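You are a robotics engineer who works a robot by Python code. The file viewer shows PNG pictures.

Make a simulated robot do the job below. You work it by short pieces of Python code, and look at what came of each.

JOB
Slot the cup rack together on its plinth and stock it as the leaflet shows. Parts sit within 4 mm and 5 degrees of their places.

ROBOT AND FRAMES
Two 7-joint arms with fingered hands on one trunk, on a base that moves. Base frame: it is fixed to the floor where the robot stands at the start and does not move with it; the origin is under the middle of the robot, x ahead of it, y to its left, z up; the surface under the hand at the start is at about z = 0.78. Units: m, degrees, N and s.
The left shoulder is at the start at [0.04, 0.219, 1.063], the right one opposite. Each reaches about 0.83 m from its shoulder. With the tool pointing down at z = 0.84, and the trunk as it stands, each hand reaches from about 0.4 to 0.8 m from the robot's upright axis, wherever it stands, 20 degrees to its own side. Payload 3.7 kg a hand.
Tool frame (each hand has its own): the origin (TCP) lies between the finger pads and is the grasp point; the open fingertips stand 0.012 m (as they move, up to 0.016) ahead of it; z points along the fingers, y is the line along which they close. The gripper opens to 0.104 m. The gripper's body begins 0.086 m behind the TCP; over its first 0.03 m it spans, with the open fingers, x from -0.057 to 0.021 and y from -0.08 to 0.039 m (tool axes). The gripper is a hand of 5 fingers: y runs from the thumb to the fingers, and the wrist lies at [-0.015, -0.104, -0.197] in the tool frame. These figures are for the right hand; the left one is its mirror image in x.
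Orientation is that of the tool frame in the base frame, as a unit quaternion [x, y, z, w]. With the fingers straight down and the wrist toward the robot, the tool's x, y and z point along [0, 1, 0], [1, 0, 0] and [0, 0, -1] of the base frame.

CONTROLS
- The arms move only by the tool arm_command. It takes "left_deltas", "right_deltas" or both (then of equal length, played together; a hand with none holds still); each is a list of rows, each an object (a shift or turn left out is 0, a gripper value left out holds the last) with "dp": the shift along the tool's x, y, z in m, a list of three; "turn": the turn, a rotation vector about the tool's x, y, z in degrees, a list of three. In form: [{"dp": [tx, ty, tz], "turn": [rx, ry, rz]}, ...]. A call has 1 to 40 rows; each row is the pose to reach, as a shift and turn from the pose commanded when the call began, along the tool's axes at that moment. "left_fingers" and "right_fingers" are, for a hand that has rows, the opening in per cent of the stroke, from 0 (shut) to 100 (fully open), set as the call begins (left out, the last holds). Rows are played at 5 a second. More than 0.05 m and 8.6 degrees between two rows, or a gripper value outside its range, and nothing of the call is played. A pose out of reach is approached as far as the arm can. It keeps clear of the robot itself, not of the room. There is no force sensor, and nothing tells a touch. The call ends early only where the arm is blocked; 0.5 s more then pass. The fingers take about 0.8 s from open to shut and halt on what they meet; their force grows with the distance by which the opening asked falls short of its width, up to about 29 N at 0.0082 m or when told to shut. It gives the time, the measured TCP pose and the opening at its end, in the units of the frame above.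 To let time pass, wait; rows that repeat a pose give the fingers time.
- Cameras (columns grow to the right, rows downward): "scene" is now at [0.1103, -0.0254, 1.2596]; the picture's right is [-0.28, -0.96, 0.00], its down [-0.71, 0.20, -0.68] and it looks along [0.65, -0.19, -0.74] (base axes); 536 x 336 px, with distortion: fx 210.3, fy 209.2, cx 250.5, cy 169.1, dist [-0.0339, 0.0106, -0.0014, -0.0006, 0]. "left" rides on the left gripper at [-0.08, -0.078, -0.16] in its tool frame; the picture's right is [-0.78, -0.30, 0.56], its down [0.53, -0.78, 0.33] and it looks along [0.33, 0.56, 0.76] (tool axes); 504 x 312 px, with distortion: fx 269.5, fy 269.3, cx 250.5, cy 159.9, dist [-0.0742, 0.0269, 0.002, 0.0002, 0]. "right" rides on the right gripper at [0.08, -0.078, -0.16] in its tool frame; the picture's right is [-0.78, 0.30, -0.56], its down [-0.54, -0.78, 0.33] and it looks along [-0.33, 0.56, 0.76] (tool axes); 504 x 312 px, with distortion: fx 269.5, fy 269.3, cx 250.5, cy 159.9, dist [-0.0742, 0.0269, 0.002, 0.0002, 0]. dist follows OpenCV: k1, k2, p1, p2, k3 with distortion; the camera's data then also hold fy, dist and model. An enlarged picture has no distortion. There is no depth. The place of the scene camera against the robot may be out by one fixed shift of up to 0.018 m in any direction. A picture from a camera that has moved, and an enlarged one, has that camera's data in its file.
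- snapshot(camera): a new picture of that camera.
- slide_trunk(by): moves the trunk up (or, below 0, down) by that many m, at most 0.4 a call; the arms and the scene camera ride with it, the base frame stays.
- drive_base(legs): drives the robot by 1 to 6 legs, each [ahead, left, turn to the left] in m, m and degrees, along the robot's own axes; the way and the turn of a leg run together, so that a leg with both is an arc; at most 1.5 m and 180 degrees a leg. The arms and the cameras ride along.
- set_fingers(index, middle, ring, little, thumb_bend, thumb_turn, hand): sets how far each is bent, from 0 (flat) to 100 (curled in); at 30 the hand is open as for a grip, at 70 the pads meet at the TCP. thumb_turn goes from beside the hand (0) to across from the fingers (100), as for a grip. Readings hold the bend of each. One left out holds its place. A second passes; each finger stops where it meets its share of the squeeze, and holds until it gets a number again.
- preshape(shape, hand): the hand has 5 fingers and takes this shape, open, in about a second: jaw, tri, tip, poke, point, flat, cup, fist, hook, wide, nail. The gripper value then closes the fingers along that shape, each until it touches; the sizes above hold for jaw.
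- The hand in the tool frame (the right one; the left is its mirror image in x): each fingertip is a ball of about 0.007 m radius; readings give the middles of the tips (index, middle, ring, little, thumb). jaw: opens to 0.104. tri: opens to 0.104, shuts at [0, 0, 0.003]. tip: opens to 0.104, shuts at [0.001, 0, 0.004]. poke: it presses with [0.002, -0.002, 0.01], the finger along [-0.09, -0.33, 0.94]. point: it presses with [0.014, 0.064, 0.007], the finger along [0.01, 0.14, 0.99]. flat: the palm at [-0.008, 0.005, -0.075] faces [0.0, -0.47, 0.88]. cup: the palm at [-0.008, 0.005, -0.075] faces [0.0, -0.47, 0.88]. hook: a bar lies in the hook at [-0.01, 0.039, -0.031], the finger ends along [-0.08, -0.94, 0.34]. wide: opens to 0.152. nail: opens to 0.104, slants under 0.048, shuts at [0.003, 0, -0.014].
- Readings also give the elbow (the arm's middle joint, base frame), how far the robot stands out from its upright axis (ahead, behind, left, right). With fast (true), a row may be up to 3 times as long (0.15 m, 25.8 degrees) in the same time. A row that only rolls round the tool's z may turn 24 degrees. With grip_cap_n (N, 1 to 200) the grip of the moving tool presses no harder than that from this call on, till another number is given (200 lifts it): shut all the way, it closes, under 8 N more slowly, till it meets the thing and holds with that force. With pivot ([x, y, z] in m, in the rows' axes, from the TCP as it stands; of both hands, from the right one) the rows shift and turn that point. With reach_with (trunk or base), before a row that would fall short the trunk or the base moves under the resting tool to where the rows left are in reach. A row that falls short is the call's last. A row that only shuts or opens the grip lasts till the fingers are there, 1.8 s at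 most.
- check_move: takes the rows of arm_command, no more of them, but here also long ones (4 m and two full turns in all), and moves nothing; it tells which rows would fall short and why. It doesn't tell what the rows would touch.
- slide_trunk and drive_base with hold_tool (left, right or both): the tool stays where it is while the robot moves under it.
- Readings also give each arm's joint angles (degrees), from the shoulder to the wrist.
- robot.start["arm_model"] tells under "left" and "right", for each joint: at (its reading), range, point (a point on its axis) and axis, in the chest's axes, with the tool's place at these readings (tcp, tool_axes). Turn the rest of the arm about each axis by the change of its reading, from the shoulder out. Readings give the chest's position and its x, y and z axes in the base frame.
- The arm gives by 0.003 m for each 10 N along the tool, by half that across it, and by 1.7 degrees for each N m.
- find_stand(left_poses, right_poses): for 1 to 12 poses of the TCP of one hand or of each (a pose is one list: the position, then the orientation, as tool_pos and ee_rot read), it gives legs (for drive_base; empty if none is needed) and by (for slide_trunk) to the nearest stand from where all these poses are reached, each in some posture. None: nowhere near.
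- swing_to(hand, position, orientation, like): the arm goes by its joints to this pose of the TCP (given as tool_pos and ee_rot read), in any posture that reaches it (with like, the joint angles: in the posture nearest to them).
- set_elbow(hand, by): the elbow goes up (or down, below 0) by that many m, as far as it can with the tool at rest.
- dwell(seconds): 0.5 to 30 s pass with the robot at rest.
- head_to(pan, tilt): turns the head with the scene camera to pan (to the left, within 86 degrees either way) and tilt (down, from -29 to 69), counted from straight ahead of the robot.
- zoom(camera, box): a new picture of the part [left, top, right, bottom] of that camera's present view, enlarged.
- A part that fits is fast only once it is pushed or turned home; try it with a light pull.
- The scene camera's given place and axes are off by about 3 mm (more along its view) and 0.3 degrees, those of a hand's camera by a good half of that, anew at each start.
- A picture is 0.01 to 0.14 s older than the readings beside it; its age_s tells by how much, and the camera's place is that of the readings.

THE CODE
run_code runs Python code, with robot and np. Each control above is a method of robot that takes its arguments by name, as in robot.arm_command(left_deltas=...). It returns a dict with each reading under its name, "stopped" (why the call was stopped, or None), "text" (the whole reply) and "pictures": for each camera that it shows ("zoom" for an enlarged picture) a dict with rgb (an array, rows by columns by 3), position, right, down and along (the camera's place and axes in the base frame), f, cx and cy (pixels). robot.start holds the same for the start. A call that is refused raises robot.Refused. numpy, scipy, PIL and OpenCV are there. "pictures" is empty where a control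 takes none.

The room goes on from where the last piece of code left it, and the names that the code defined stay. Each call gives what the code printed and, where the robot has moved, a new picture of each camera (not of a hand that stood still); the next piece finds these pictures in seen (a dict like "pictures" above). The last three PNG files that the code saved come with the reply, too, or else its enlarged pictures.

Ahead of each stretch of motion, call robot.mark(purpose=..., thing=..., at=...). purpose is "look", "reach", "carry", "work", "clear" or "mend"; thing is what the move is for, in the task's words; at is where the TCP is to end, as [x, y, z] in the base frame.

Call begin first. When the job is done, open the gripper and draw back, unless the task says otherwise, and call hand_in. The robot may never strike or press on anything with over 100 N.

Request:
begin()

```text
The code runs in /workdir/runs/start0.
t: 0.0
left_tool_pos: [0.5246, 0.2708, 1.0271]
left_ee_rot: [0.707, 0.707, -0.001, -0.001]
left_gripper_width: 0.1033
left_shape: jaw
left_bend: [30.0, 30.0, 30.0, 30.0, 30.0, 97.0]
left_fingertips: [[-0.0059, 0.0579, 0.0029], [0.011, 0.0589, 0.0041], [0.0287, 0.0602, 0.0004], [0.0429, 0.0568, -0.0193], [-0.0017, -0.0585, 0.0021]]
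left_joint angles: [78.6, 47.5, -41.0, 101.7, 61.2, -103.8, 36.9]
left_elbow: [0.2622, 0.4444, 1.0319]
right_tool_pos: [0.4774, -0.2412, 1.0909]
right_ee_rot: [0.707, 0.707, -0.001, -0.001]
right_gripper_width: 0.1036
right_shape: jaw
right_bend: [30.0, 30.0, 30.0, 30.0, 30.0, 97.0]
right_fingertips: [[0.006, 0.0585, 0.0034], [-0.011, 0.06, 0.0038], [-0.0285, 0.0591, 0.0], [-0.0429, 0.0571, -0.0186], [0.0003, -0.0587, 0.0018]]
right_joint angles: [92.1, 46.9, -46.0, 105.7, -109.0, 111.4, -133.9]
right_elbow: [0.2664, -0.4413, 1.0844]
trunk travel left (down, up): [-0.3, 0.171]
robot x, y, heading: [0.0026, -0.0018, -0.0]
stands out: [0.6, 0.398, 0.524, 0.52]
chest position: [0.0011, -0.0003, 1.0612]
chest axes: [[1.0, 0.0, -0.0019], [0.0, 1.0, -0.0001], [0.0019, 0.0001, 1.0]]
head pan, tilt: [-16.1, 47.3]
at 0 s; pictures: scene, right, left
```

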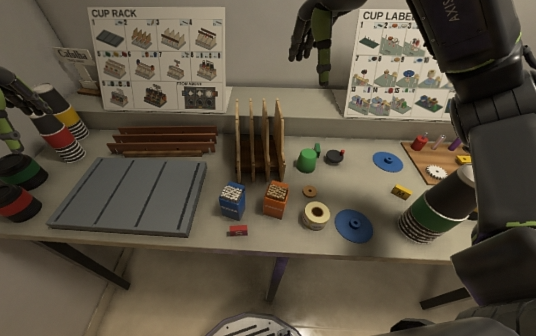

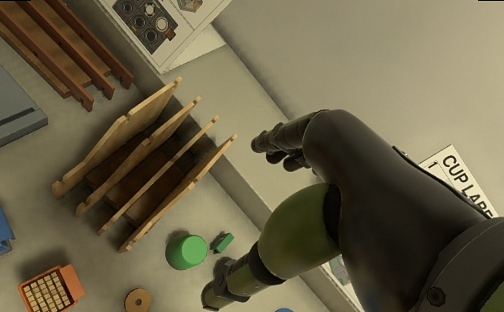

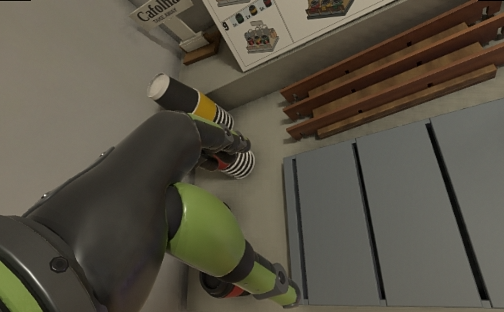

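```python
from PIL import Image
import cv2
def save(p,name,scale=1):
    im=Image.fromarray(np.asarray(p['rgb']).astype(np.uint8))
    if scale!=1: im=im.resize((int(im.width*scale),int(im.height*scale)),Image.LANCZOS)
    im.save(name)
r=robot.zoom(camera='scene',box=[80,0,240,120])
print(r['text'])
print({k:(v if k!='rgb' else v.shape) for k,v in r['pictures']['zoom'].items()})
print(robot.start.keys())
print(robot.start['arm_model'])
print({k:(v if k!='rgb' else v.shape) for k,v in robot.start['pictures']['scene'].items()})
```

```text
2.67 times; it has an f, cx and cy of its own
{'position': array([ 0.1103, -0.0254,  1.2596]), 'right': array([-2.781e-01, -9.605e-01,  6.000e-04]), 'down': array([-0.7067,  0.2042, -0.6774]), 'along': array([ 0.6505, -0.1888, -0.7356]), 'f': 562.1, 'cx': 514.9, 'cy': 463.8, 'age_s': 0.04, 'rgb': (332, 536, 3)}
dict_keys(['stopped', 'text', 't', 'left_tool_pos', 'left_ee_rot', 'left_gripper_width', 'left_shape', 'left_bend', 'left_fingertips', 'left_joint angles', 'left_elbow', 'right_tool_pos', 'right_ee_rot', 'right_gripper_width', 'right_shape', 'right_bend', 'right_fingertips', 'right_joint angles', 'right_elbow', 'trunk travel left (down, up)', 'robot x, y, heading', 'stands out', 'chest position', 'chest axes', 'head pan, tilt', 'pictures', 'arm_model'])
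{'left': {'at': [78.58, 47.47, -41.01, 101.68, 61.23, -103.76, 36.93], 'range': [[-66.0, 170.0], [-23.0, 147.0], [-147.0, 147.0], [2.0, 144.0], [-164.0, 164.0], [-115.0, 115.0], [-172.0, 172.0]], 'point': [[0.038, 0.1505, 0.0007], [0.038, 0.2191, 0.0007], [0.1011, 0.2892, -0.0119], [0.2607, 0.4439, -0.0285], [0.3208, 0.4019, 0.0332], [0.4154, 0.2857, 0.1643], [0.4486, 0.2857, 0.1205]], 'axis': [[0.0, -1.0, -0.0001], [0.1962, -0.0001, 0.9806], [-0.6628, -0.7369, 0.1326], [0.4165, -0.51, -0.7526], [-0.4751, 0.5837, -0.6585], [-0.4789, -0.7993, -0.3629], [-0.604, 0.0, 0.797]], 'slides': [False, False, False, False, False, False, False], 'tcp': [0.5203, 0.2707, -0.0326], 'tool_axes': [[0.0, 1.0, 0.0], [1.0, 0.0, 0.0027], [0.0027, 0.0, -1.0]]}, 'right': {'at': [92.13, 46.9, -46.01, 105.69, -109.05, 111.38, -133.93], 'range': [[-66.0, 170.0], [-23.0, 147.0], [-147.0, 147.0], [2.0, 144.0], [-164.0, 164.0], [-115.0, 115.0], [-172.0, 172.0]], 'point': [[0.038, -0.1507, 0.0006], [0.038, -0.2192, 0.0006], [0.103, -0.2887, 0.0032], [0.2646, -0.441, 0.0234], [0.308, -0.3895, 0.0915], [0.3667, -0.256, 0.227], [0.3999, -0.256, 0.1832]], 'axis': [[0.0, -1.0, -0.0001], [0.0389, 0.0001, -0.9992], [0.6828, -0.7301, 0.0265], [-0.5347, -0.4746, 0.6991], [0.2946, 0.6707, 0.6807], [-0.5741, 0.6936, -0.435], [0.6039, 0.0, -0.7971]], 'slides': [False, False, False, False, False, False, False], 'tcp': [0.4716, -0.241, 0.0301], 'tool_axes': [[-0.0001, 1.0, -0.0001], [1.0, 0.0001, 0.0026], [0.0026, -0.0001, -1.0]]}}
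{'position': array([ 0.1103, -0.0254,  1.2596]), 'right': array([-2.781e-01, -9.605e-01,  6.000e-04]), 'down': array([-0.7067,  0.2042, -0.6774]), 'along': array([ 0.6505, -0.1888, -0.7356]), 'f': 210.3, 'cx': 250.5, 'cy': 169.1, 'fy': 209.2, 'dist': array([-0.0339,  0.0106, -0.0014, -0.0006,  0.    ]), 'model': 'radial', 'age_s': 0.04, 'rgb': (336, 536, 3)}
at 0 s; pictures: 002_zoom.png
```

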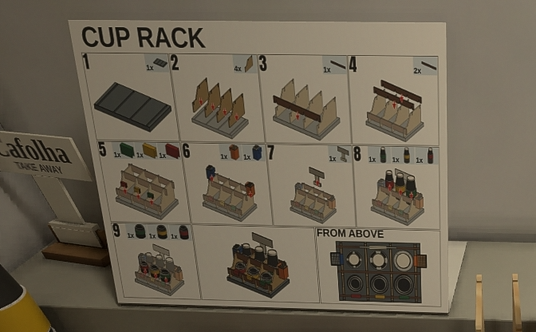

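```python
def zoom(box,cam='scene',name=None,scale=1):
    r=robot.zoom(camera=cam,box=box); p=r['pictures']['zoom']
    if name: save(p,name,scale)
    return p
ims=[]
for b in [[90,15,160,58],[155,15,225,58],[92,50,162,93]]:
    ims.append(zoom(b,name=f'l{len(ims)}.png',scale=2))
```

```text
at 0 s; pictures: l0.png, l1.png, l2.png
```

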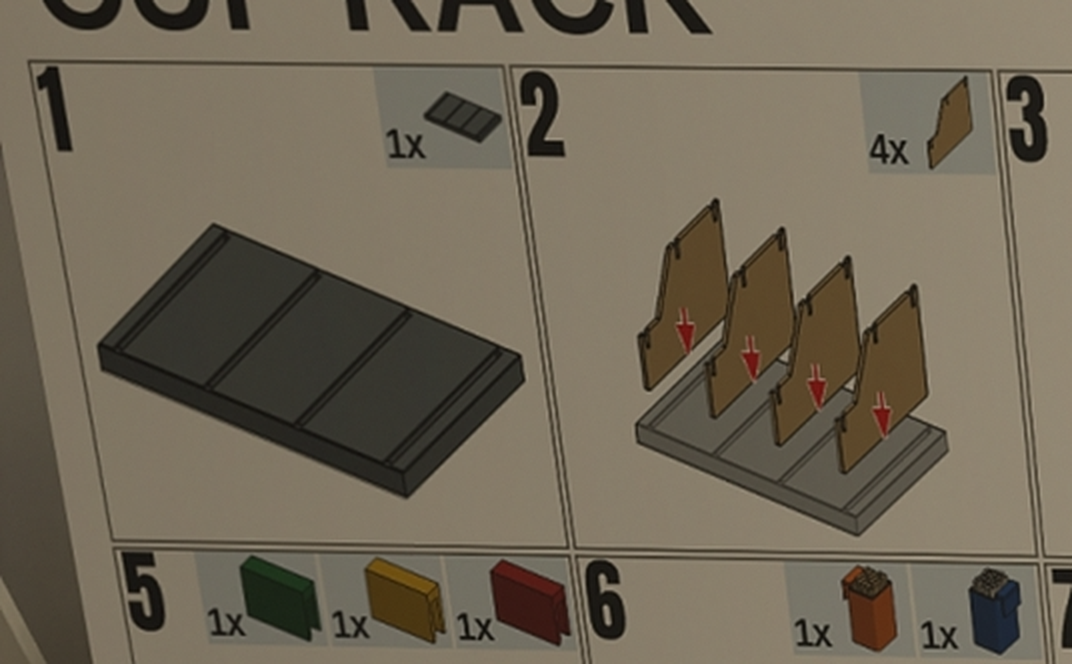

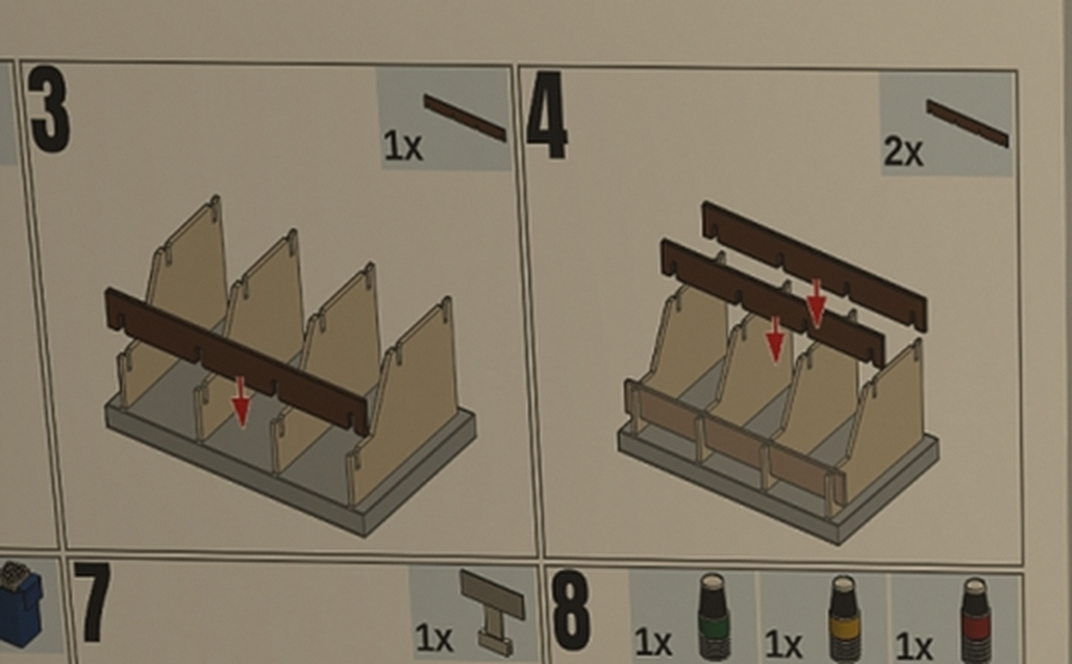

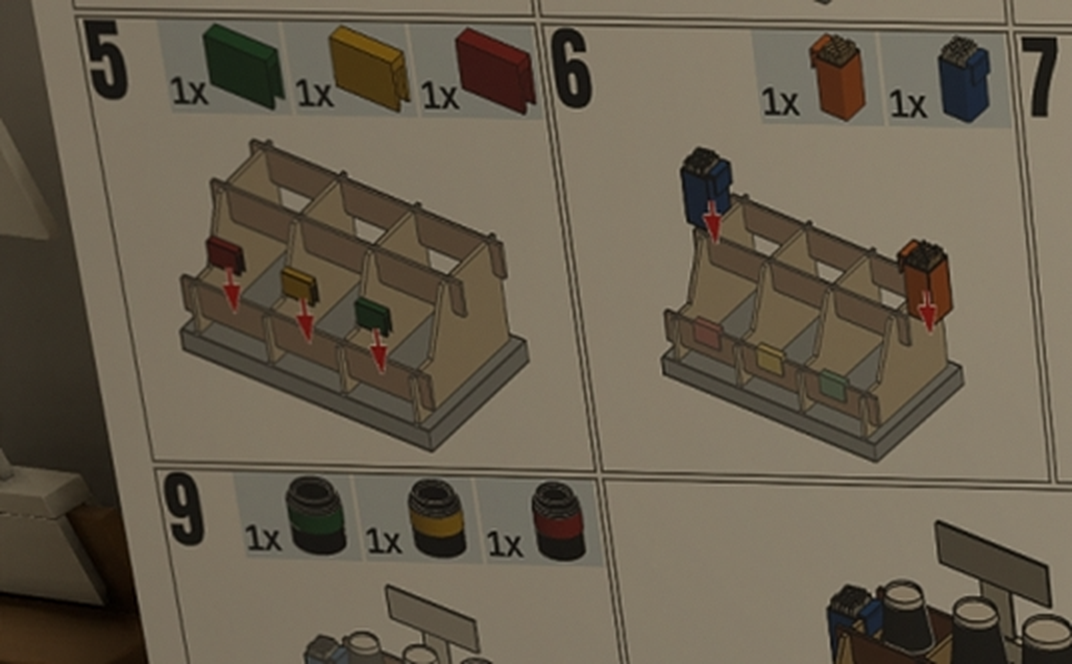

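```python
for i,b in enumerate([[160,48,226,89],[98,78,180,114],[170,78,226,113]]):
    zoom(b,name=f'l{i}.png',scale=2)
```

```text
at 0 s; pictures: l0.png, l1.png, l2.png
```

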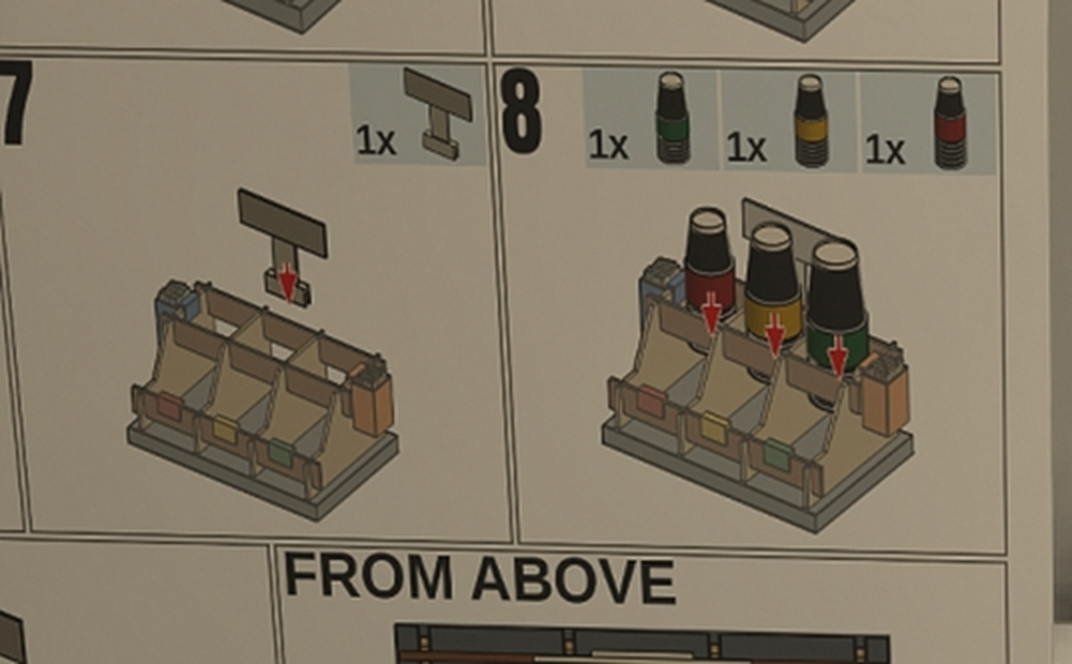

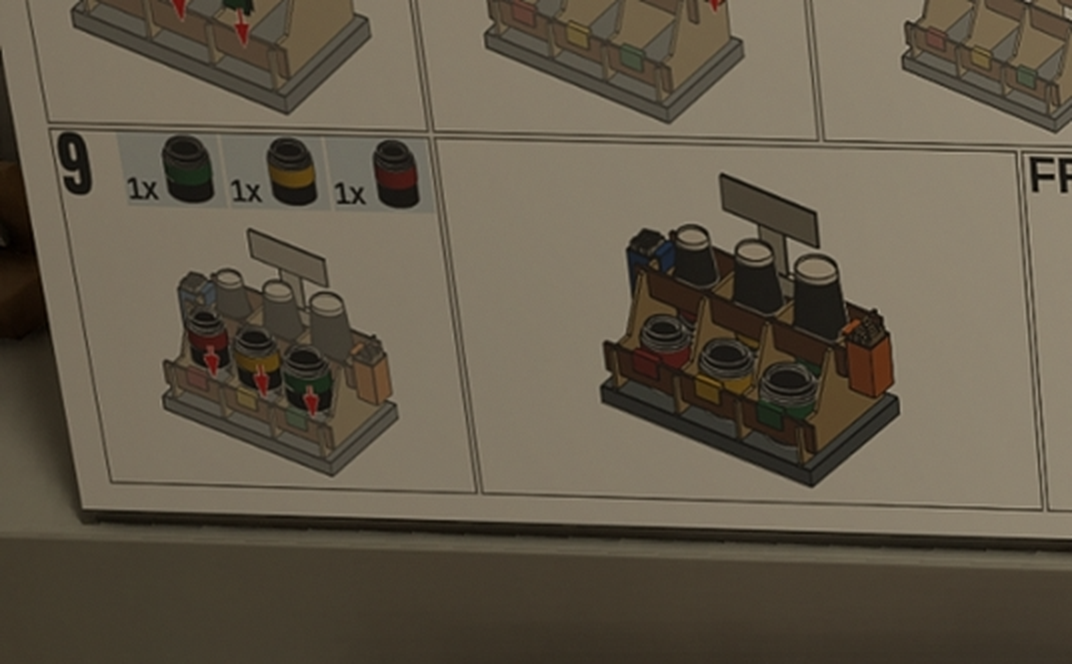

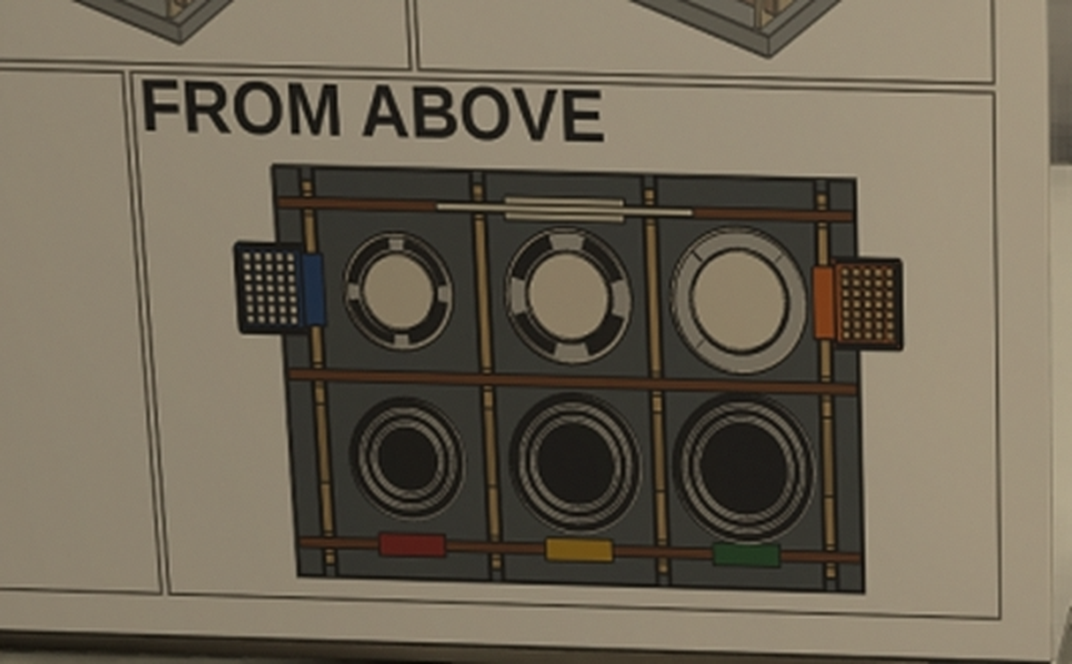

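```python
for i,b in enumerate([[0,40,240,240],[180,80,380,245],[340,80,536,260]]):
    zoom(b,name=f'l{i}.png',scale=2)
```

```text
at 0 s; pictures: l0.png, l1.png, l2.png
```

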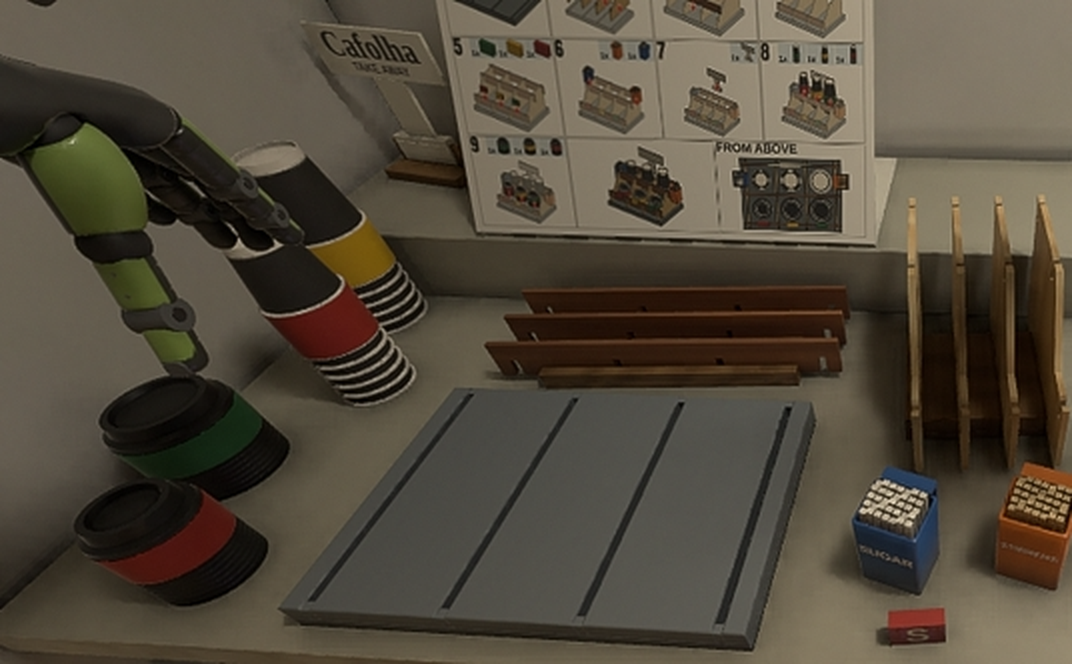

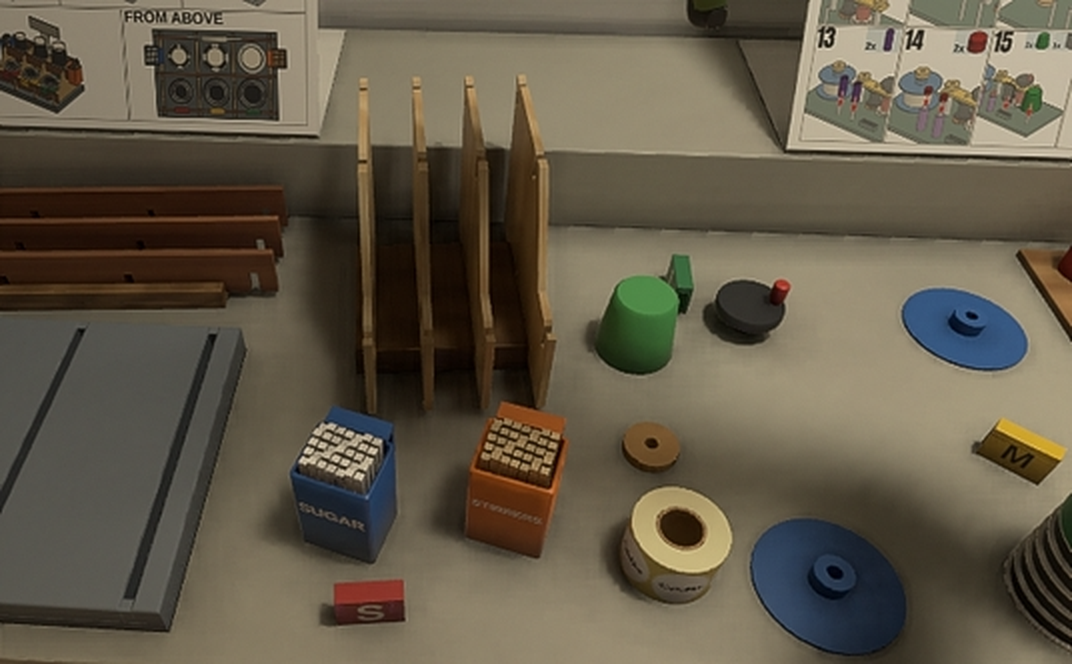

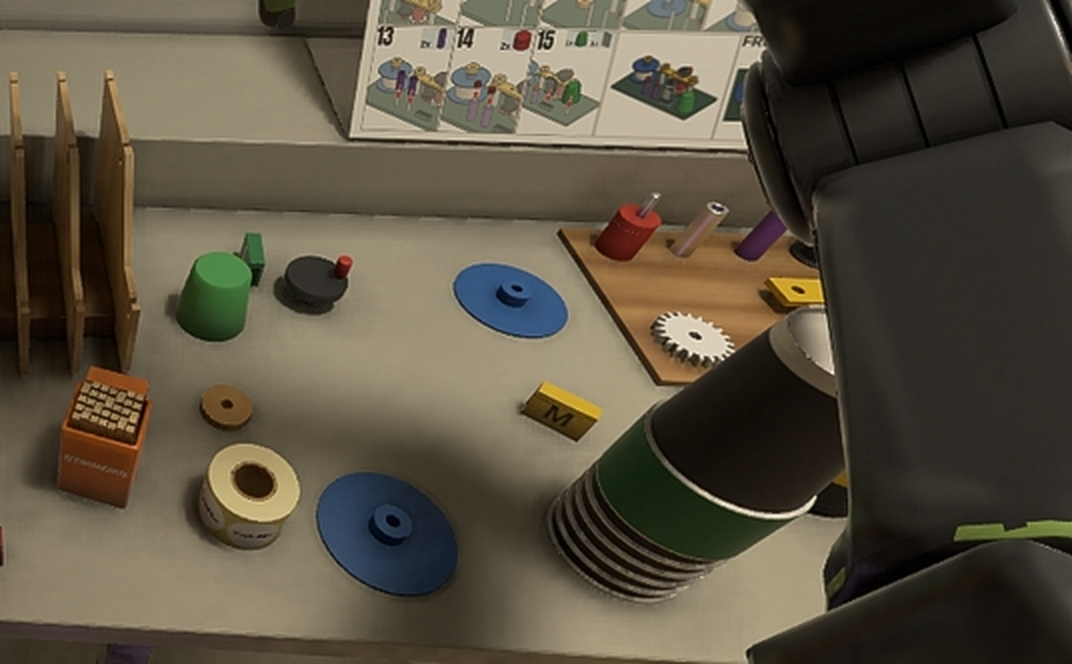

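```python
from scipy.spatial.transform import Rotation as Rot
from scipy.optimize import least_squares
np.set_printoptions(precision=4,suppress=True,linewidth=150)
def camR(p):
    M=np.stack([p['right'],p['down'],p['along']],1).astype(float)
    U,_,Vt=np.linalg.svd(M); return U@Vt
def Kmat(p): return np.array([[p['f'],0,p['cx']],[0,p.get('fy',p['f']),p['cy']],[0,0,1.]])
def ray(p,u,v):
    d=p.get('dist',None)
    if d is None: x=(u-p['cx'])/p['f']; y=(v-p['cy'])/p.get('fy',p['f'])
    else:
        x,y=cv2.undistortPointsIter(np.array([[[u,v]]],float),Kmat(p),np.array(d,float),None,None,(3,50,1e-9))[0,0]
    r=camR(p)@np.array([x,y,1.]); return np.array(p['position'],float),r/np.linalg.norm(r)
def onz(p,u,v,z):
    o,d=ray(p,u,v); return o+d*(z-o[2])/d[2]
def onplane(p,u,v,q,n):
    o,d=ray(p,u,v); return o+d*((np.array(q)-o)@n)/(d@n)
def proj(p,X):
    X=np.atleast_2d(np.array(X,float)); c=(X-p['position'])@camR(p)
    x=c[:,0]/c[:,2]; y=c[:,1]/c[:,2]
    d=p.get('dist',None)
    if d is not None:
        k1,k2,p1,p2,k3=d; r2=x*x+y*y; k=1+k1*r2+k2*r2**2+k3*r2**3
        x,y=x*k+2*p1*x*y+p2*(r2+2*x*x), y*k+p1*(r2+2*y*y)+2*p2*x*y
    return np.stack([p['f']*x+p['cx'],p.get('fy',p['f'])*y+p['cy']],1)
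def tri(obs):
    A=np.zeros((3,3));b=np.zeros(3);rs=[]
    for p,u,v in obs:
        o,d=ray(p,u,v); M=np.eye(3)-np.outer(d,d); A+=M;b+=M@o; rs.append((o,M))
    X=np.linalg.solve(A,b); return X,[round(float(np.linalg.norm(M@(X-o)))*1000,1) for o,M in rs]
S0=robot.start['pictures']['scene'];L0=robot.start['pictures']['left'];R0=robot.start['pictures']['right']
for n,(u,v) in dict(plFL=(47,222),plFR=(189,231),plBR=(207,158),plBL=(100,157),tabL=(0,235),tabR=(470,263),sug=(232,218),stir=(274,216),red=(237,235),grn=(317,152),yel=(400,196),gcup=(420,228),rcup=(72,154),ycup=(78,134),glid=(28,178),rlid=(22,210),rail=(160,153)).items():
    print(n,onz(S0,u,v,0.78))
def gridim(p,name,scale=2,step=50,pts=None,lines=None,gamma=1.0):
    im=np.asarray(p['rgb']).astype(np.uint8)
    if gamma!=1: im=(255*(im/255.)**gamma).astype(np.uint8)
    im=cv2.resize(im,None,fx=scale,fy=scale,interpolation=cv2.INTER_CUBIC)
    f=lambda a:(int(round(((a[0]+.5)*scale-.5)*16)),int(round(((a[1]+.5)*scale-.5)*16)))
    if pts is not None:
        for a in proj(p,pts): cv2.circle(im,f(a),2*16,(0,255,255),1,cv2.LINE_AA,4)
    if lines is not None:
        for ln in lines:
            ln=np.array(ln); P=np.concatenate([np.linspace(ln[i],ln[i+1],8) for i in range(len(ln)-1)])
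            if np.any((P-p['position'])@np.array(p['along'])<0.02): continue
            a=proj(p,P)
            if np.abs(a).max()>5000: continue
            for i in range(len(a)-1): cv2.line(im,f(a[i]),f(a[i+1]),(0,255,255),1,cv2.LINE_AA,4)
    Image.fromarray(im).save(name)
zoom([40,140,215,245],name='l0.png',scale=2)
zoom([252,100,504,312],cam='left',name='l1.png',scale=2)
zoom([0,30,280,280],cam='right',name='l2.png',scale=2)
```

```text
plFL [0.5002 0.4032 0.78  ]
plFR [0.3772 0.0537 0.78  ]
plBR [ 0.6213 -0.0259  0.78  ]
plBL [0.7251 0.3161 0.78  ]
tabL [0.4913 0.5018 0.78  ]
tabR [ 0.1209 -0.5406  0.78  ]
sug [ 0.3834 -0.0556  0.78  ]
stir [ 0.359  -0.1607  0.78  ]
red [ 0.3348 -0.0569  0.78  ]
grn [ 0.5477 -0.3854  0.78  ]
yel [ 0.3177 -0.5238  0.78  ]
gcup [ 0.2222 -0.5002  0.78  ]
rcup [0.7679 0.4119 0.78  ]
ycup [0.8844 0.4209 0.78  ]
glid [0.6855 0.513  0.78  ]
rlid [0.5591 0.4812 0.78  ]
rail [0.6893 0.1226 0.78  ]
at 0 s; pictures: l0.png, l1.png, l2.png
```

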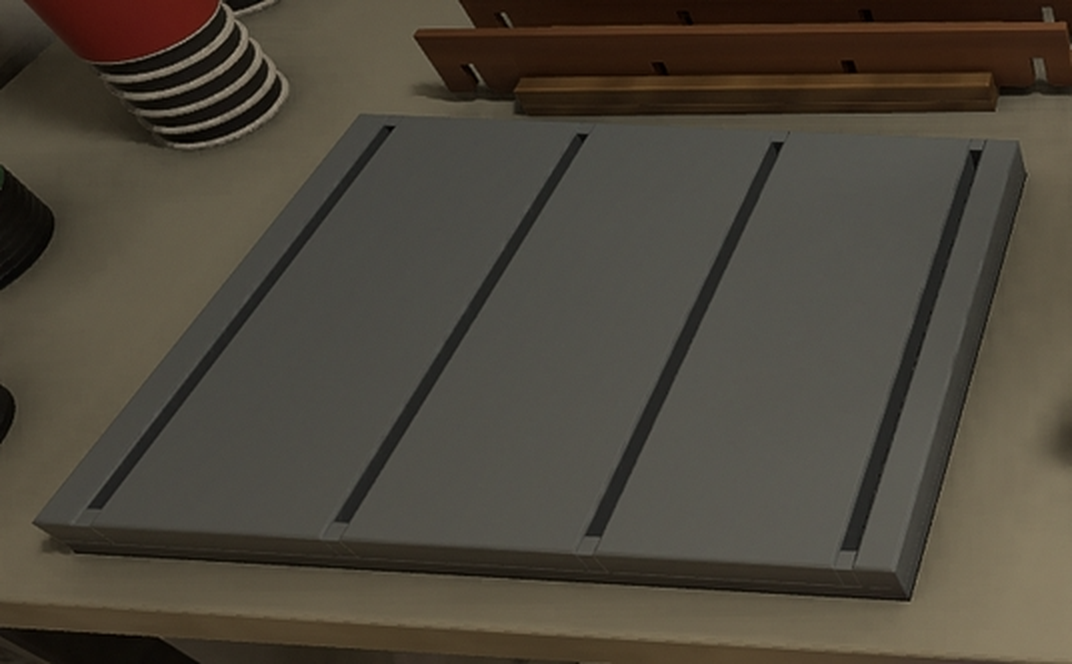

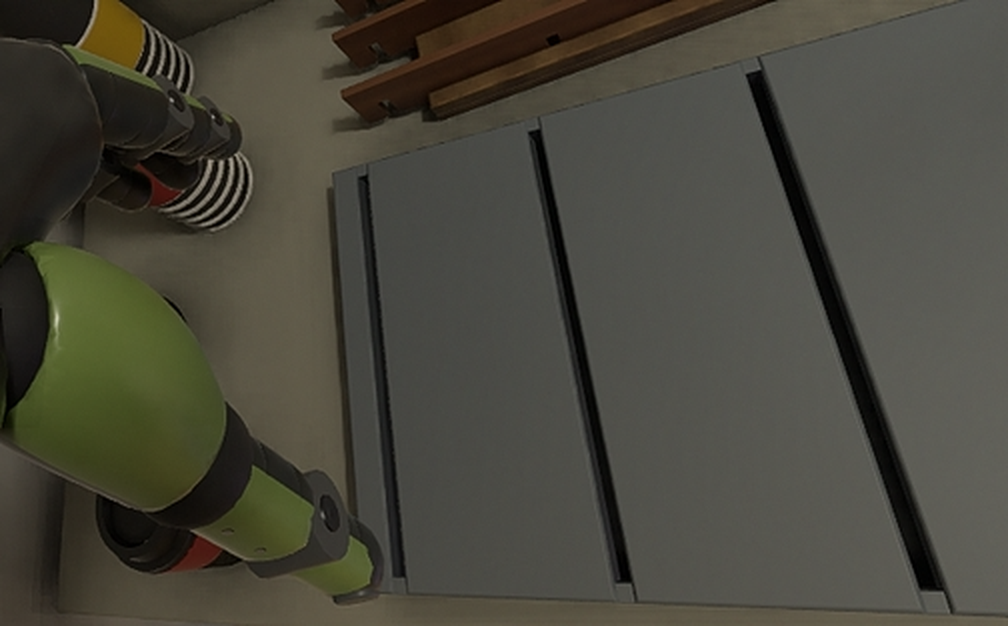

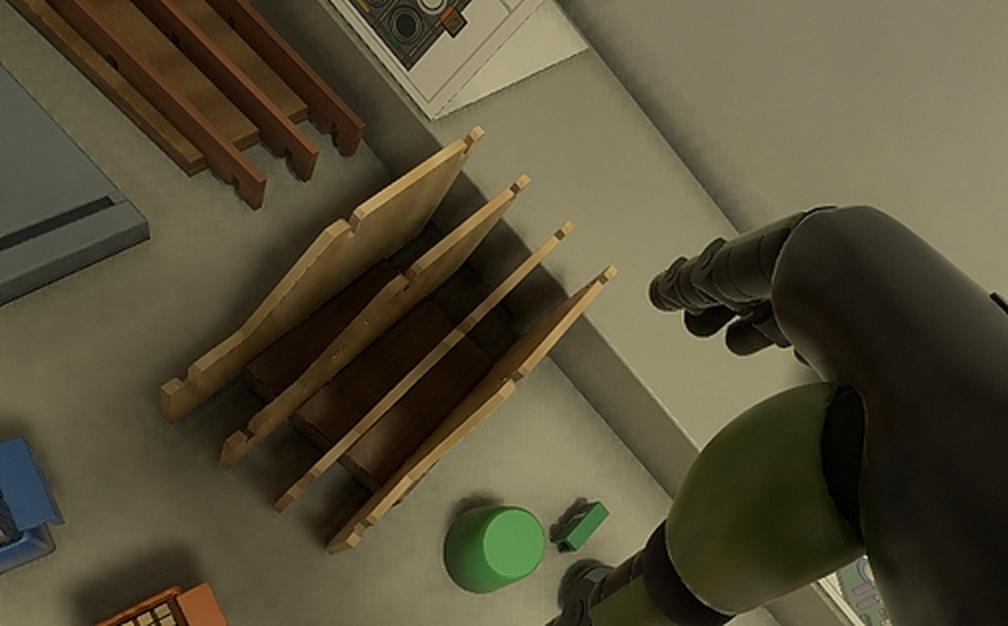

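```python
import time
SZ={'scene':(536,336),'left':(504,312),'right':(504,312)}
def mosaic(cam,box=None,k=4):
    W,H=SZ[cam]
    if box is None: box=[0,0,W,H]
    tw,th=W/k,H/k
    x0,y0,x1,y1=box
    nx=max(1,int(np.ceil((x1-x0-tw)/(tw*0.85)))+1); ny=max(1,int(np.ceil((y1-y0-th)/(th*0.85)))+1)
    xs=np.linspace(x0,x1-tw,nx) if nx>1 else [(x0+x1-tw)/2]; ys=np.linspace(y0,y1-th,ny) if ny>1 else [(y0+y1-th)/2]
    T=[]
    for y in ys:
        for x in xs:
            x=min(max(x,0),W-tw); y=min(max(y,0),H-th)
            T.append(robot.zoom(camera=cam,box=[float(x),float(y),float(x+tw),float(y+th)])['pictures']['zoom'])
    f=float(np.median([t['f'] for t in T]))
    ext=np.array([[(-t['cx'])/t['f'],(-t['cy'])/t['f'],(t['rgb'].shape[1]-1-t['cx'])/t['f'],(t['rgb'].shape[0]-1-t['cy'])/t['f']] for t in T])
    cx=-ext[:,0].min()*f; cy=-ext[:,1].min()*f
    w=int(ext[:,2].max()*f+cx)+1; h=int(ext[:,3].max()*f+cy)+1
    acc=np.zeros((h,w,3),np.float32); wt=np.zeros((h,w),np.float32)
    for t in T:
        s=f/t['f']; A=np.array([[s,0,cx-s*t['cx']],[0,s,cy-s*t['cy']]])
        hh,ww=t['rgb'].shape[:2]
        m=np.minimum.outer(np.minimum(np.arange(hh),np.arange(hh)[::-1]),np.minimum(np.arange(ww),np.arange(ww)[::-1])).astype(np.float32)**2+1e-3
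        mw=cv2.warpAffine(m,A,(w,h)); acc+=cv2.warpAffine(t['rgb'].astype(np.float32),A,(w,h),flags=cv2.INTER_CUBIC,borderMode=cv2.BORDER_REPLICATE)*mw[...,None]; wt+=mw
    out=np.clip(acc/np.maximum(wt,1e-6)[...,None],0,255).astype(np.uint8)
    t=T[0]
    return dict(position=t['position'],right=t['right'],down=t['down'],along=t['along'],f=f,cx=cx,cy=cy,rgb=out,cam=cam)
def crop(p,box,scale=1):
    x0,y0,x1,y1=[int(round(b)) for b in box]; h,w=p['rgb'].shape[:2]
    im=np.zeros((y1-y0,x1-x0,3),np.uint8)
    xa,ya,xb,yb=max(x0,0),max(y0,0),min(x1,w),min(y1,h)
    if xb>xa and yb>ya: im[ya-y0:yb-y0,xa-x0:xb-x0]=p['rgb'][ya:yb,xa:xb]
    q=dict(p)
    if scale!=1: im=cv2.resize(im,None,fx=scale,fy=scale,interpolation=cv2.INTER_CUBIC)
    q['rgb']=im; q['f']=p['f']*scale
    if 'fy' in p: q['fy']=p['fy']*scale
    q['cx']=(p['cx']-x0+.5)*scale-.5; q['cy']=(p['cy']-y0+.5)*scale-.5
    return q
t0=time.time()
MS0=mosaic('scene',[0,0,480,280],6); print(time.time()-t0,MS0['rgb'].shape)
ML0=mosaic('left',[120,0,504,312],4); MR0=mosaic('right',[0,0,300,312],4); print(time.time()-t0,ML0['rgb'].shape,MR0['rgb'].shape)
gridim(ML0,'l1.png',1,gamma=0.7); gridim(MR0,'l2.png',1,gamma=0.7)
c1=crop(MS0,[200,560,1850,1560]); gridim(c1,'l0.png',1,gamma=0.7)
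```

```text
44.30043864250183 (1657, 2837, 3)
70.96306490898132 (1251, 1543, 3) (1244, 1200, 3)
at 0 s; pictures: l1.png, l2.png, l0.png
```

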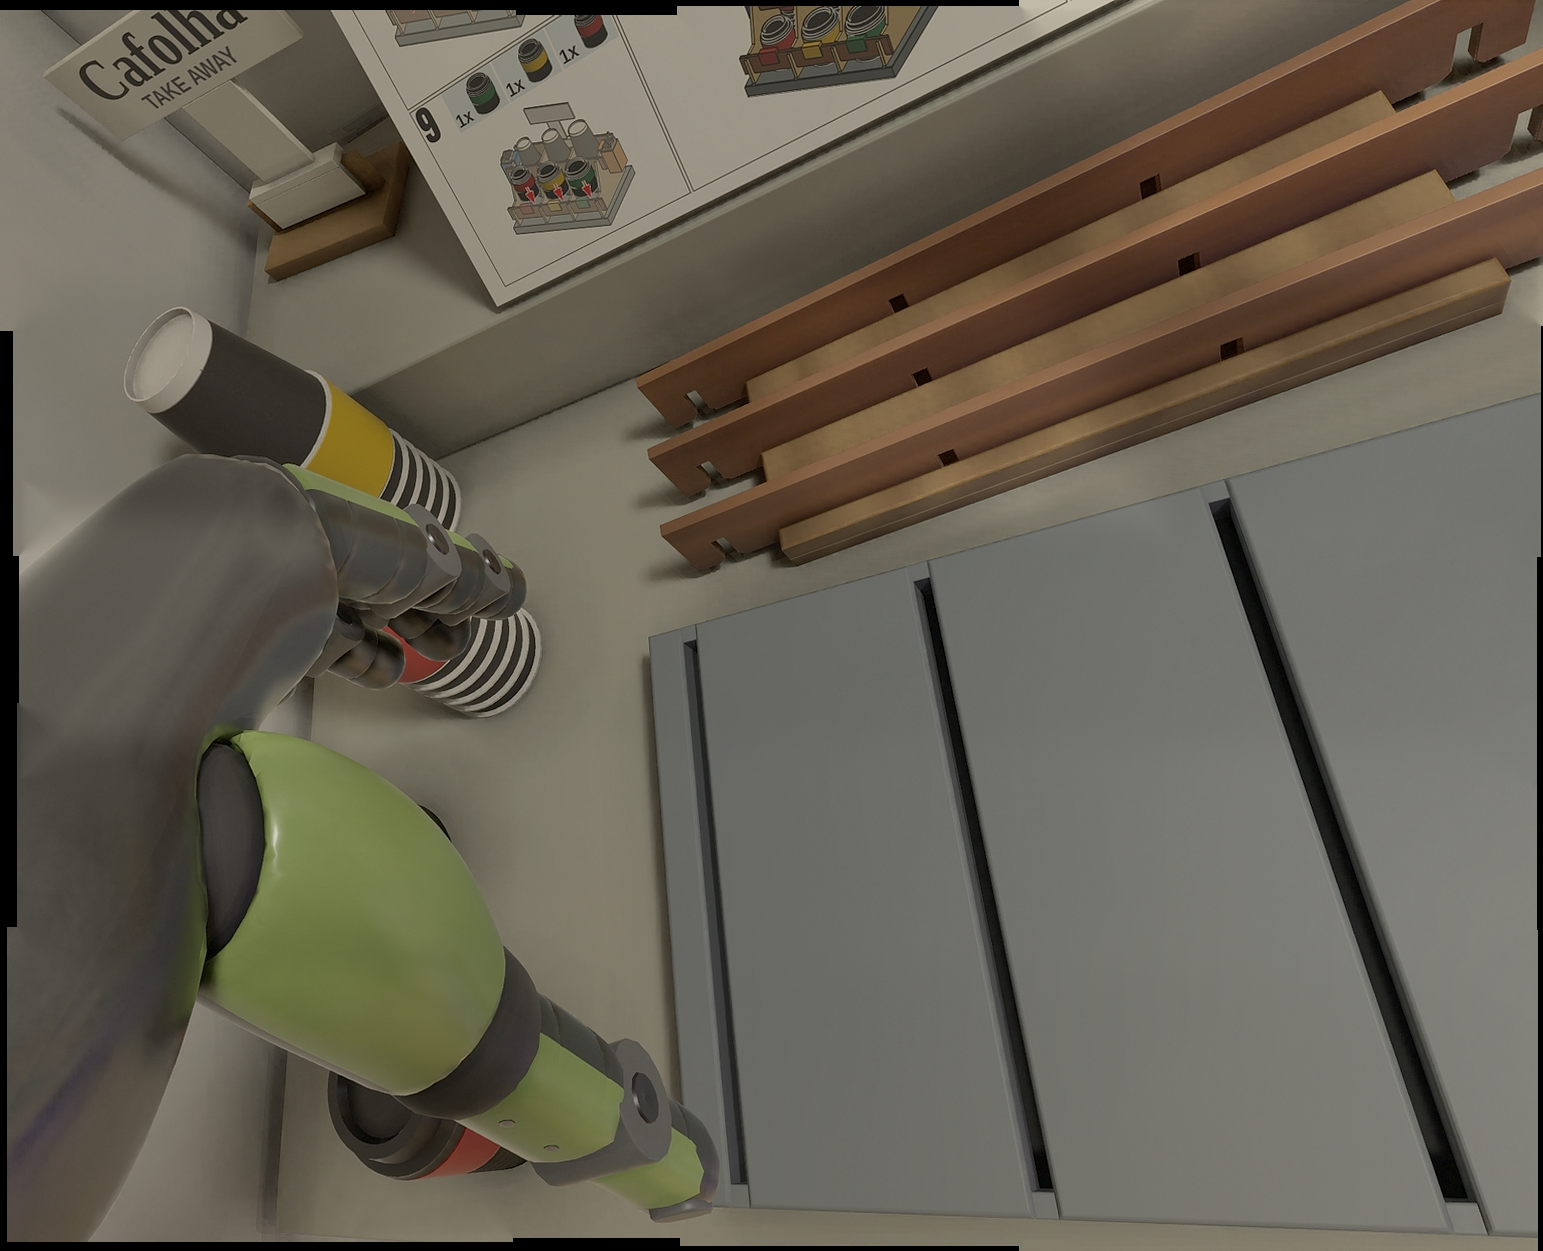

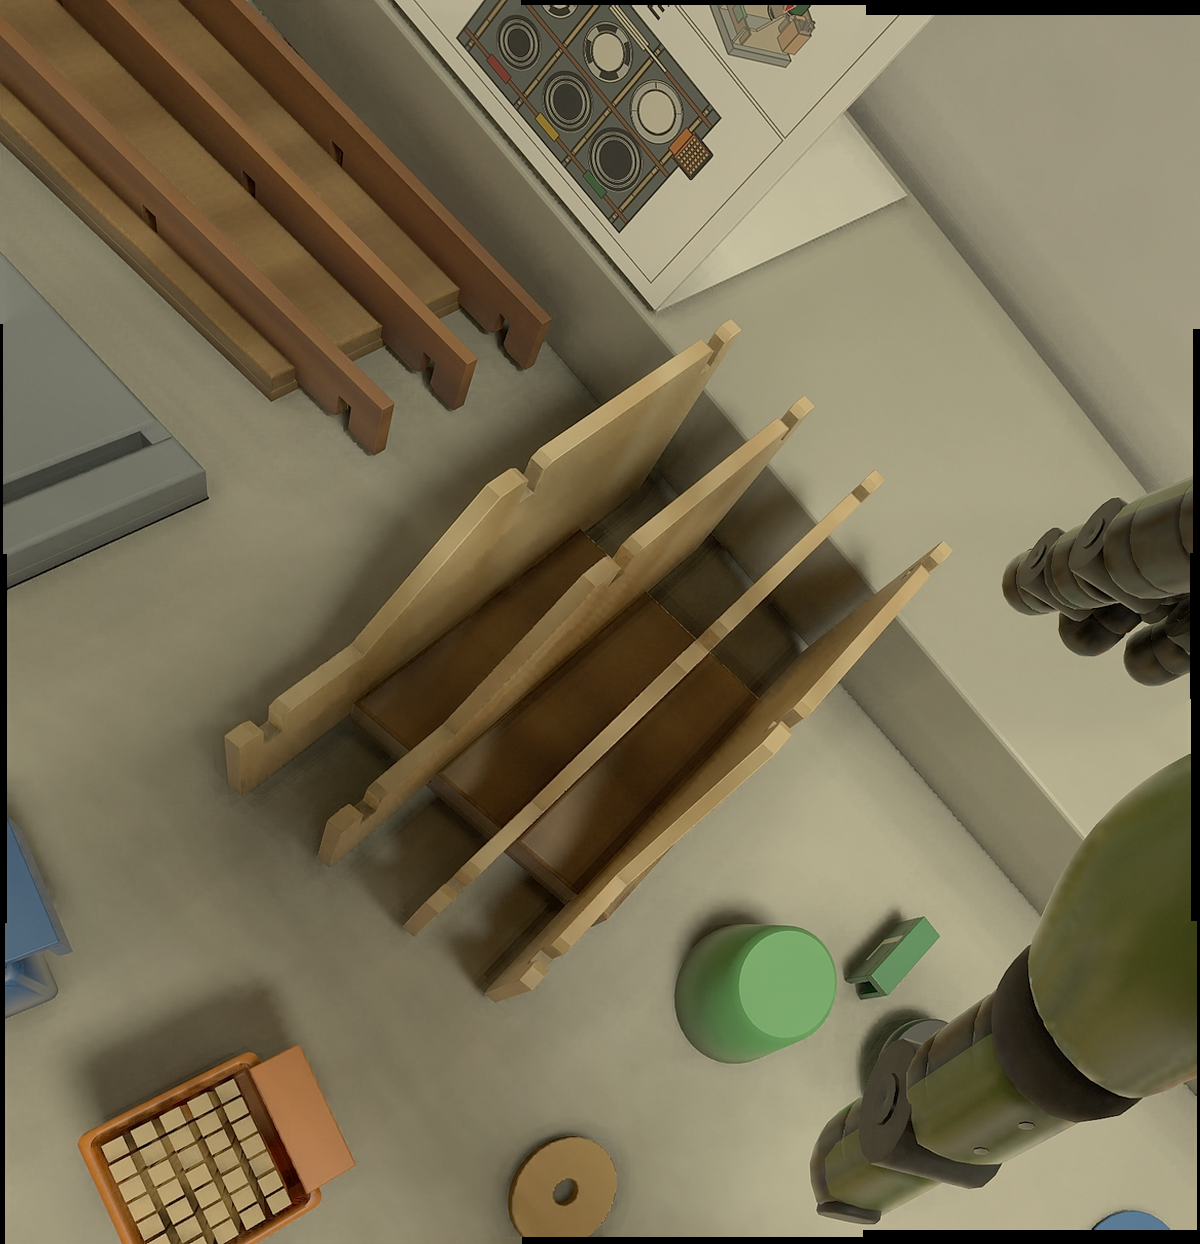

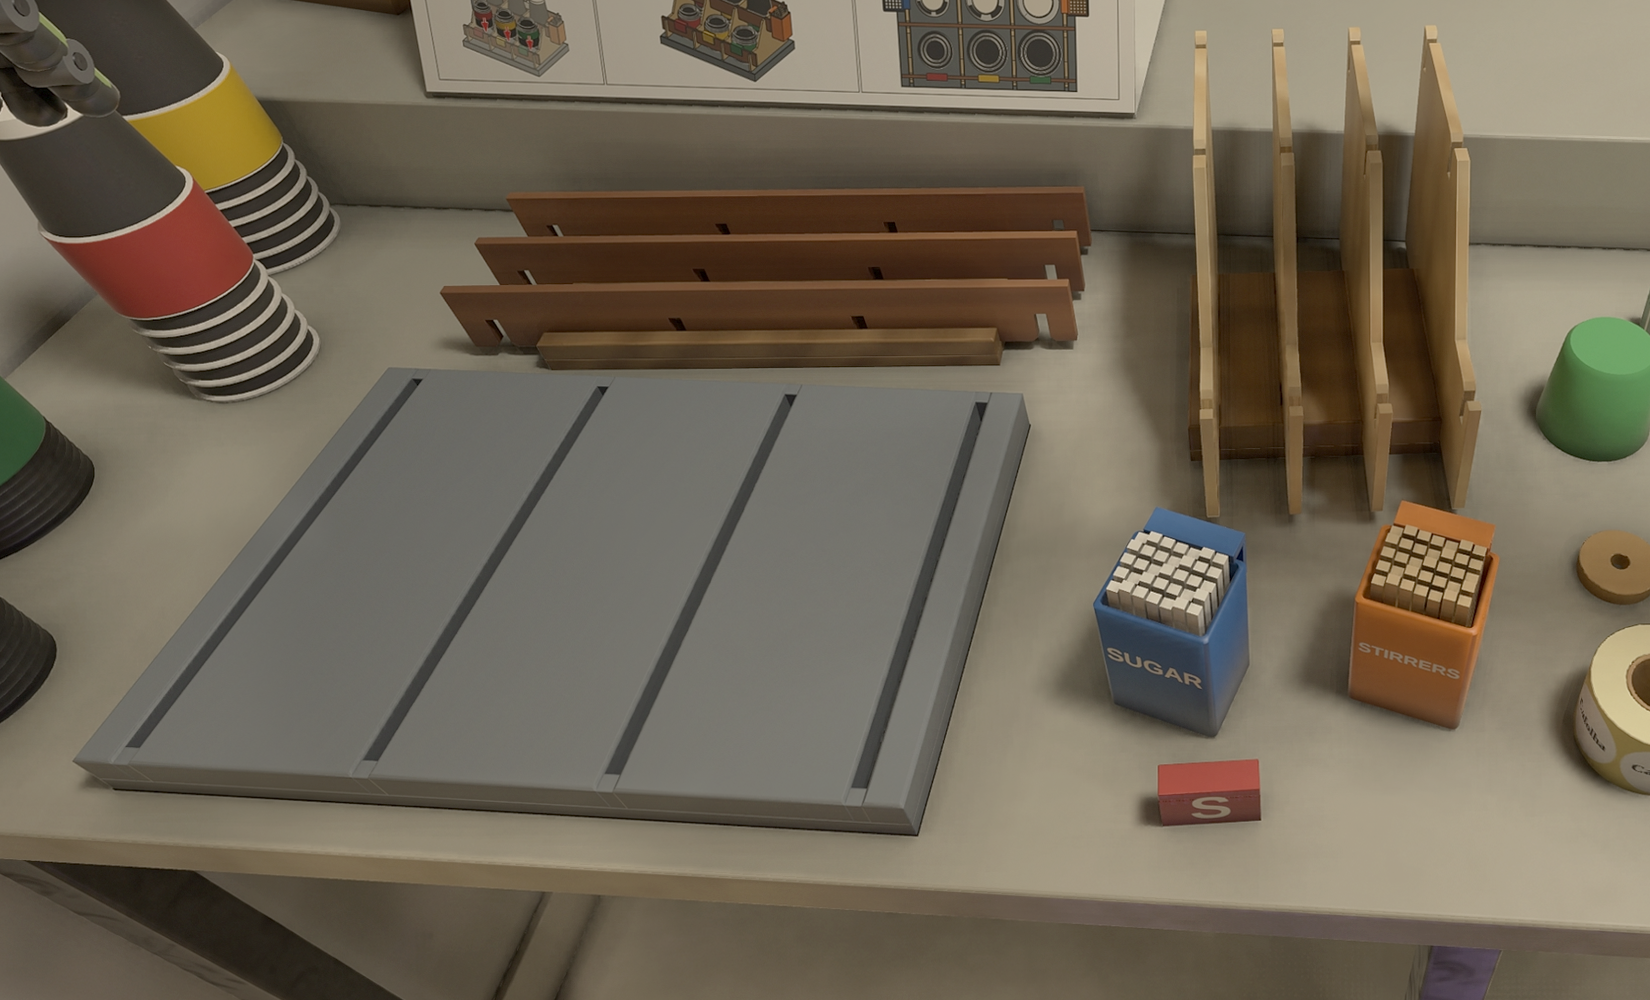

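```python
P={
'plBL':[(c1,388,368),(ML0,649,637)],
'plBR':[(c1,1023,394),(MR0,204,470)],
'plBRb':[(c1,1030,425),(MR0,208,498)],
'r1L':[(c1,441,288),(ML0,660,526)],
'r2L':[(c1,475,239),(ML0,648,451)],
'r3L':[(c1,507,194),(ML0,636,378)],
'r1R':[(c1,1070,284),(MR0,384,408)],
'r2R':[(c1,1078,236),(MR0,468,364)],
'r3R':[(c1,1084,191),(MR0,542,324)],
'lfL':[(c1,427,92),(ML0,498,305)],
'lfR':[(c1,1134,113),(MR0,655,309)],
'd1top':[(c1,1201,34),(MR0,731,327)],
'd4top':[(c1,1430,29),(MR0,943,549)],
'd1bot':[(c1,1219,517),(MR0,244,796)],
'd4bot':[(c1,1463,507),(MR0,497,1002)],
'g2F':[(c1,376,762),(ML0,1054,1191)],
'g3F':[(c1,620,774),(ML0,1476,1202)],
'g1F':[(c1,139,749),(ML0,748,1185)],
'gcone':[(c1,1607,346),(MR0,787,981)],
'washer':[(c1,1620,562),(MR0,565,1190)],
'slot13':[(c1,858,317),(ML0,1231,343),(MR0,147,208)],
}
for k,o in P.items(): print(k,*tri(o))
```

```text
plBL [0.6797 0.2956 0.8176] [2.0, 2.0]
plBR [ 0.5724 -0.021   0.8117] [0.0, 0.0]
plBRb [ 0.5728 -0.0212  0.7875] [0.1, 0.1]
r1L [0.7071 0.2632 0.8425] [1.8, 1.8]
r2L [0.7437 0.2516 0.8444] [0.9, 0.9]
r3L [0.7834 0.2405 0.8445] [0.8, 0.8]
r1R [ 0.6203 -0.0569  0.8393] [0.3, 0.3]
r2R [ 0.6581 -0.0681  0.8407] [0.2, 0.2]
r3R [ 0.6957 -0.0786  0.8427] [0.2, 0.2]
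lfL [0.8359 0.2726 0.8846] [0.1, 0.1]
lfR [ 0.7102 -0.1144  0.8792] [0.3, 0.3]
d1top [ 0.6695 -0.1466  0.9448] [0.0, 0.0]
d4top [ 0.6393 -0.2583  0.9468] [1.9, 1.9]
d1bot [ 0.4783 -0.1013  0.7945] [0.8, 0.8]
d4bot [ 0.4495 -0.2174  0.7966] [2.1, 2.1]
g2F [0.4405 0.2594 0.8072] [3.5, 3.5]
g3F [0.4077 0.1654 0.8059] [2.0, 2.0]
g1F [0.4734 0.353  0.8074] [4.1, 4.1]
gcone [ 0.4935 -0.3072  0.8424] [2.6, 2.6]
washer [ 0.4001 -0.277   0.7924] [3.9, 3.9]
slot13 [0.6547 0.059  0.8127] [1.6, 1.6, 0.4]
at 0 s; pictures: none, as the robot has not moved
```

```python
def sheet(items,name,cols=3,gamma=0.7):
    ims=[(255*(q['rgb']/255.)**gamma).astype(np.uint8) for q in items]
    h=max(i.shape[0] for i in ims); w=max(i.shape[1] for i in ims)
    rows=(len(ims)+cols-1)//cols
    S=np.zeros((rows*h,cols*w,3),np.uint8)
    for k,i in enumerate(ims): S[(k//cols)*h:(k//cols)*h+i.shape[0],(k%cols)*w:(k%cols)*w+i.shape[1]]=i
    Image.fromarray(S).save(name)
def around(p,u,v,r=50,scale=4): return crop(p,[u-r,v-r,u+r,v+r],scale)
sheet([around(ML0,1220,505),around(ML0,1465,1195),around(ML0,1045,1195),around(MR0,150,445),around(c1,860,790),around(c1,985,410)],'l0.png')
sheet([around(MR0,255,735),around(MR0,525,480),around(MR0,715,350),around(MR0,360,415),around(ML0,1475,45),around(c1,1045,315)],'l1.png')
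```

```text
at 0 s; pictures: l0.png, l1.png
```

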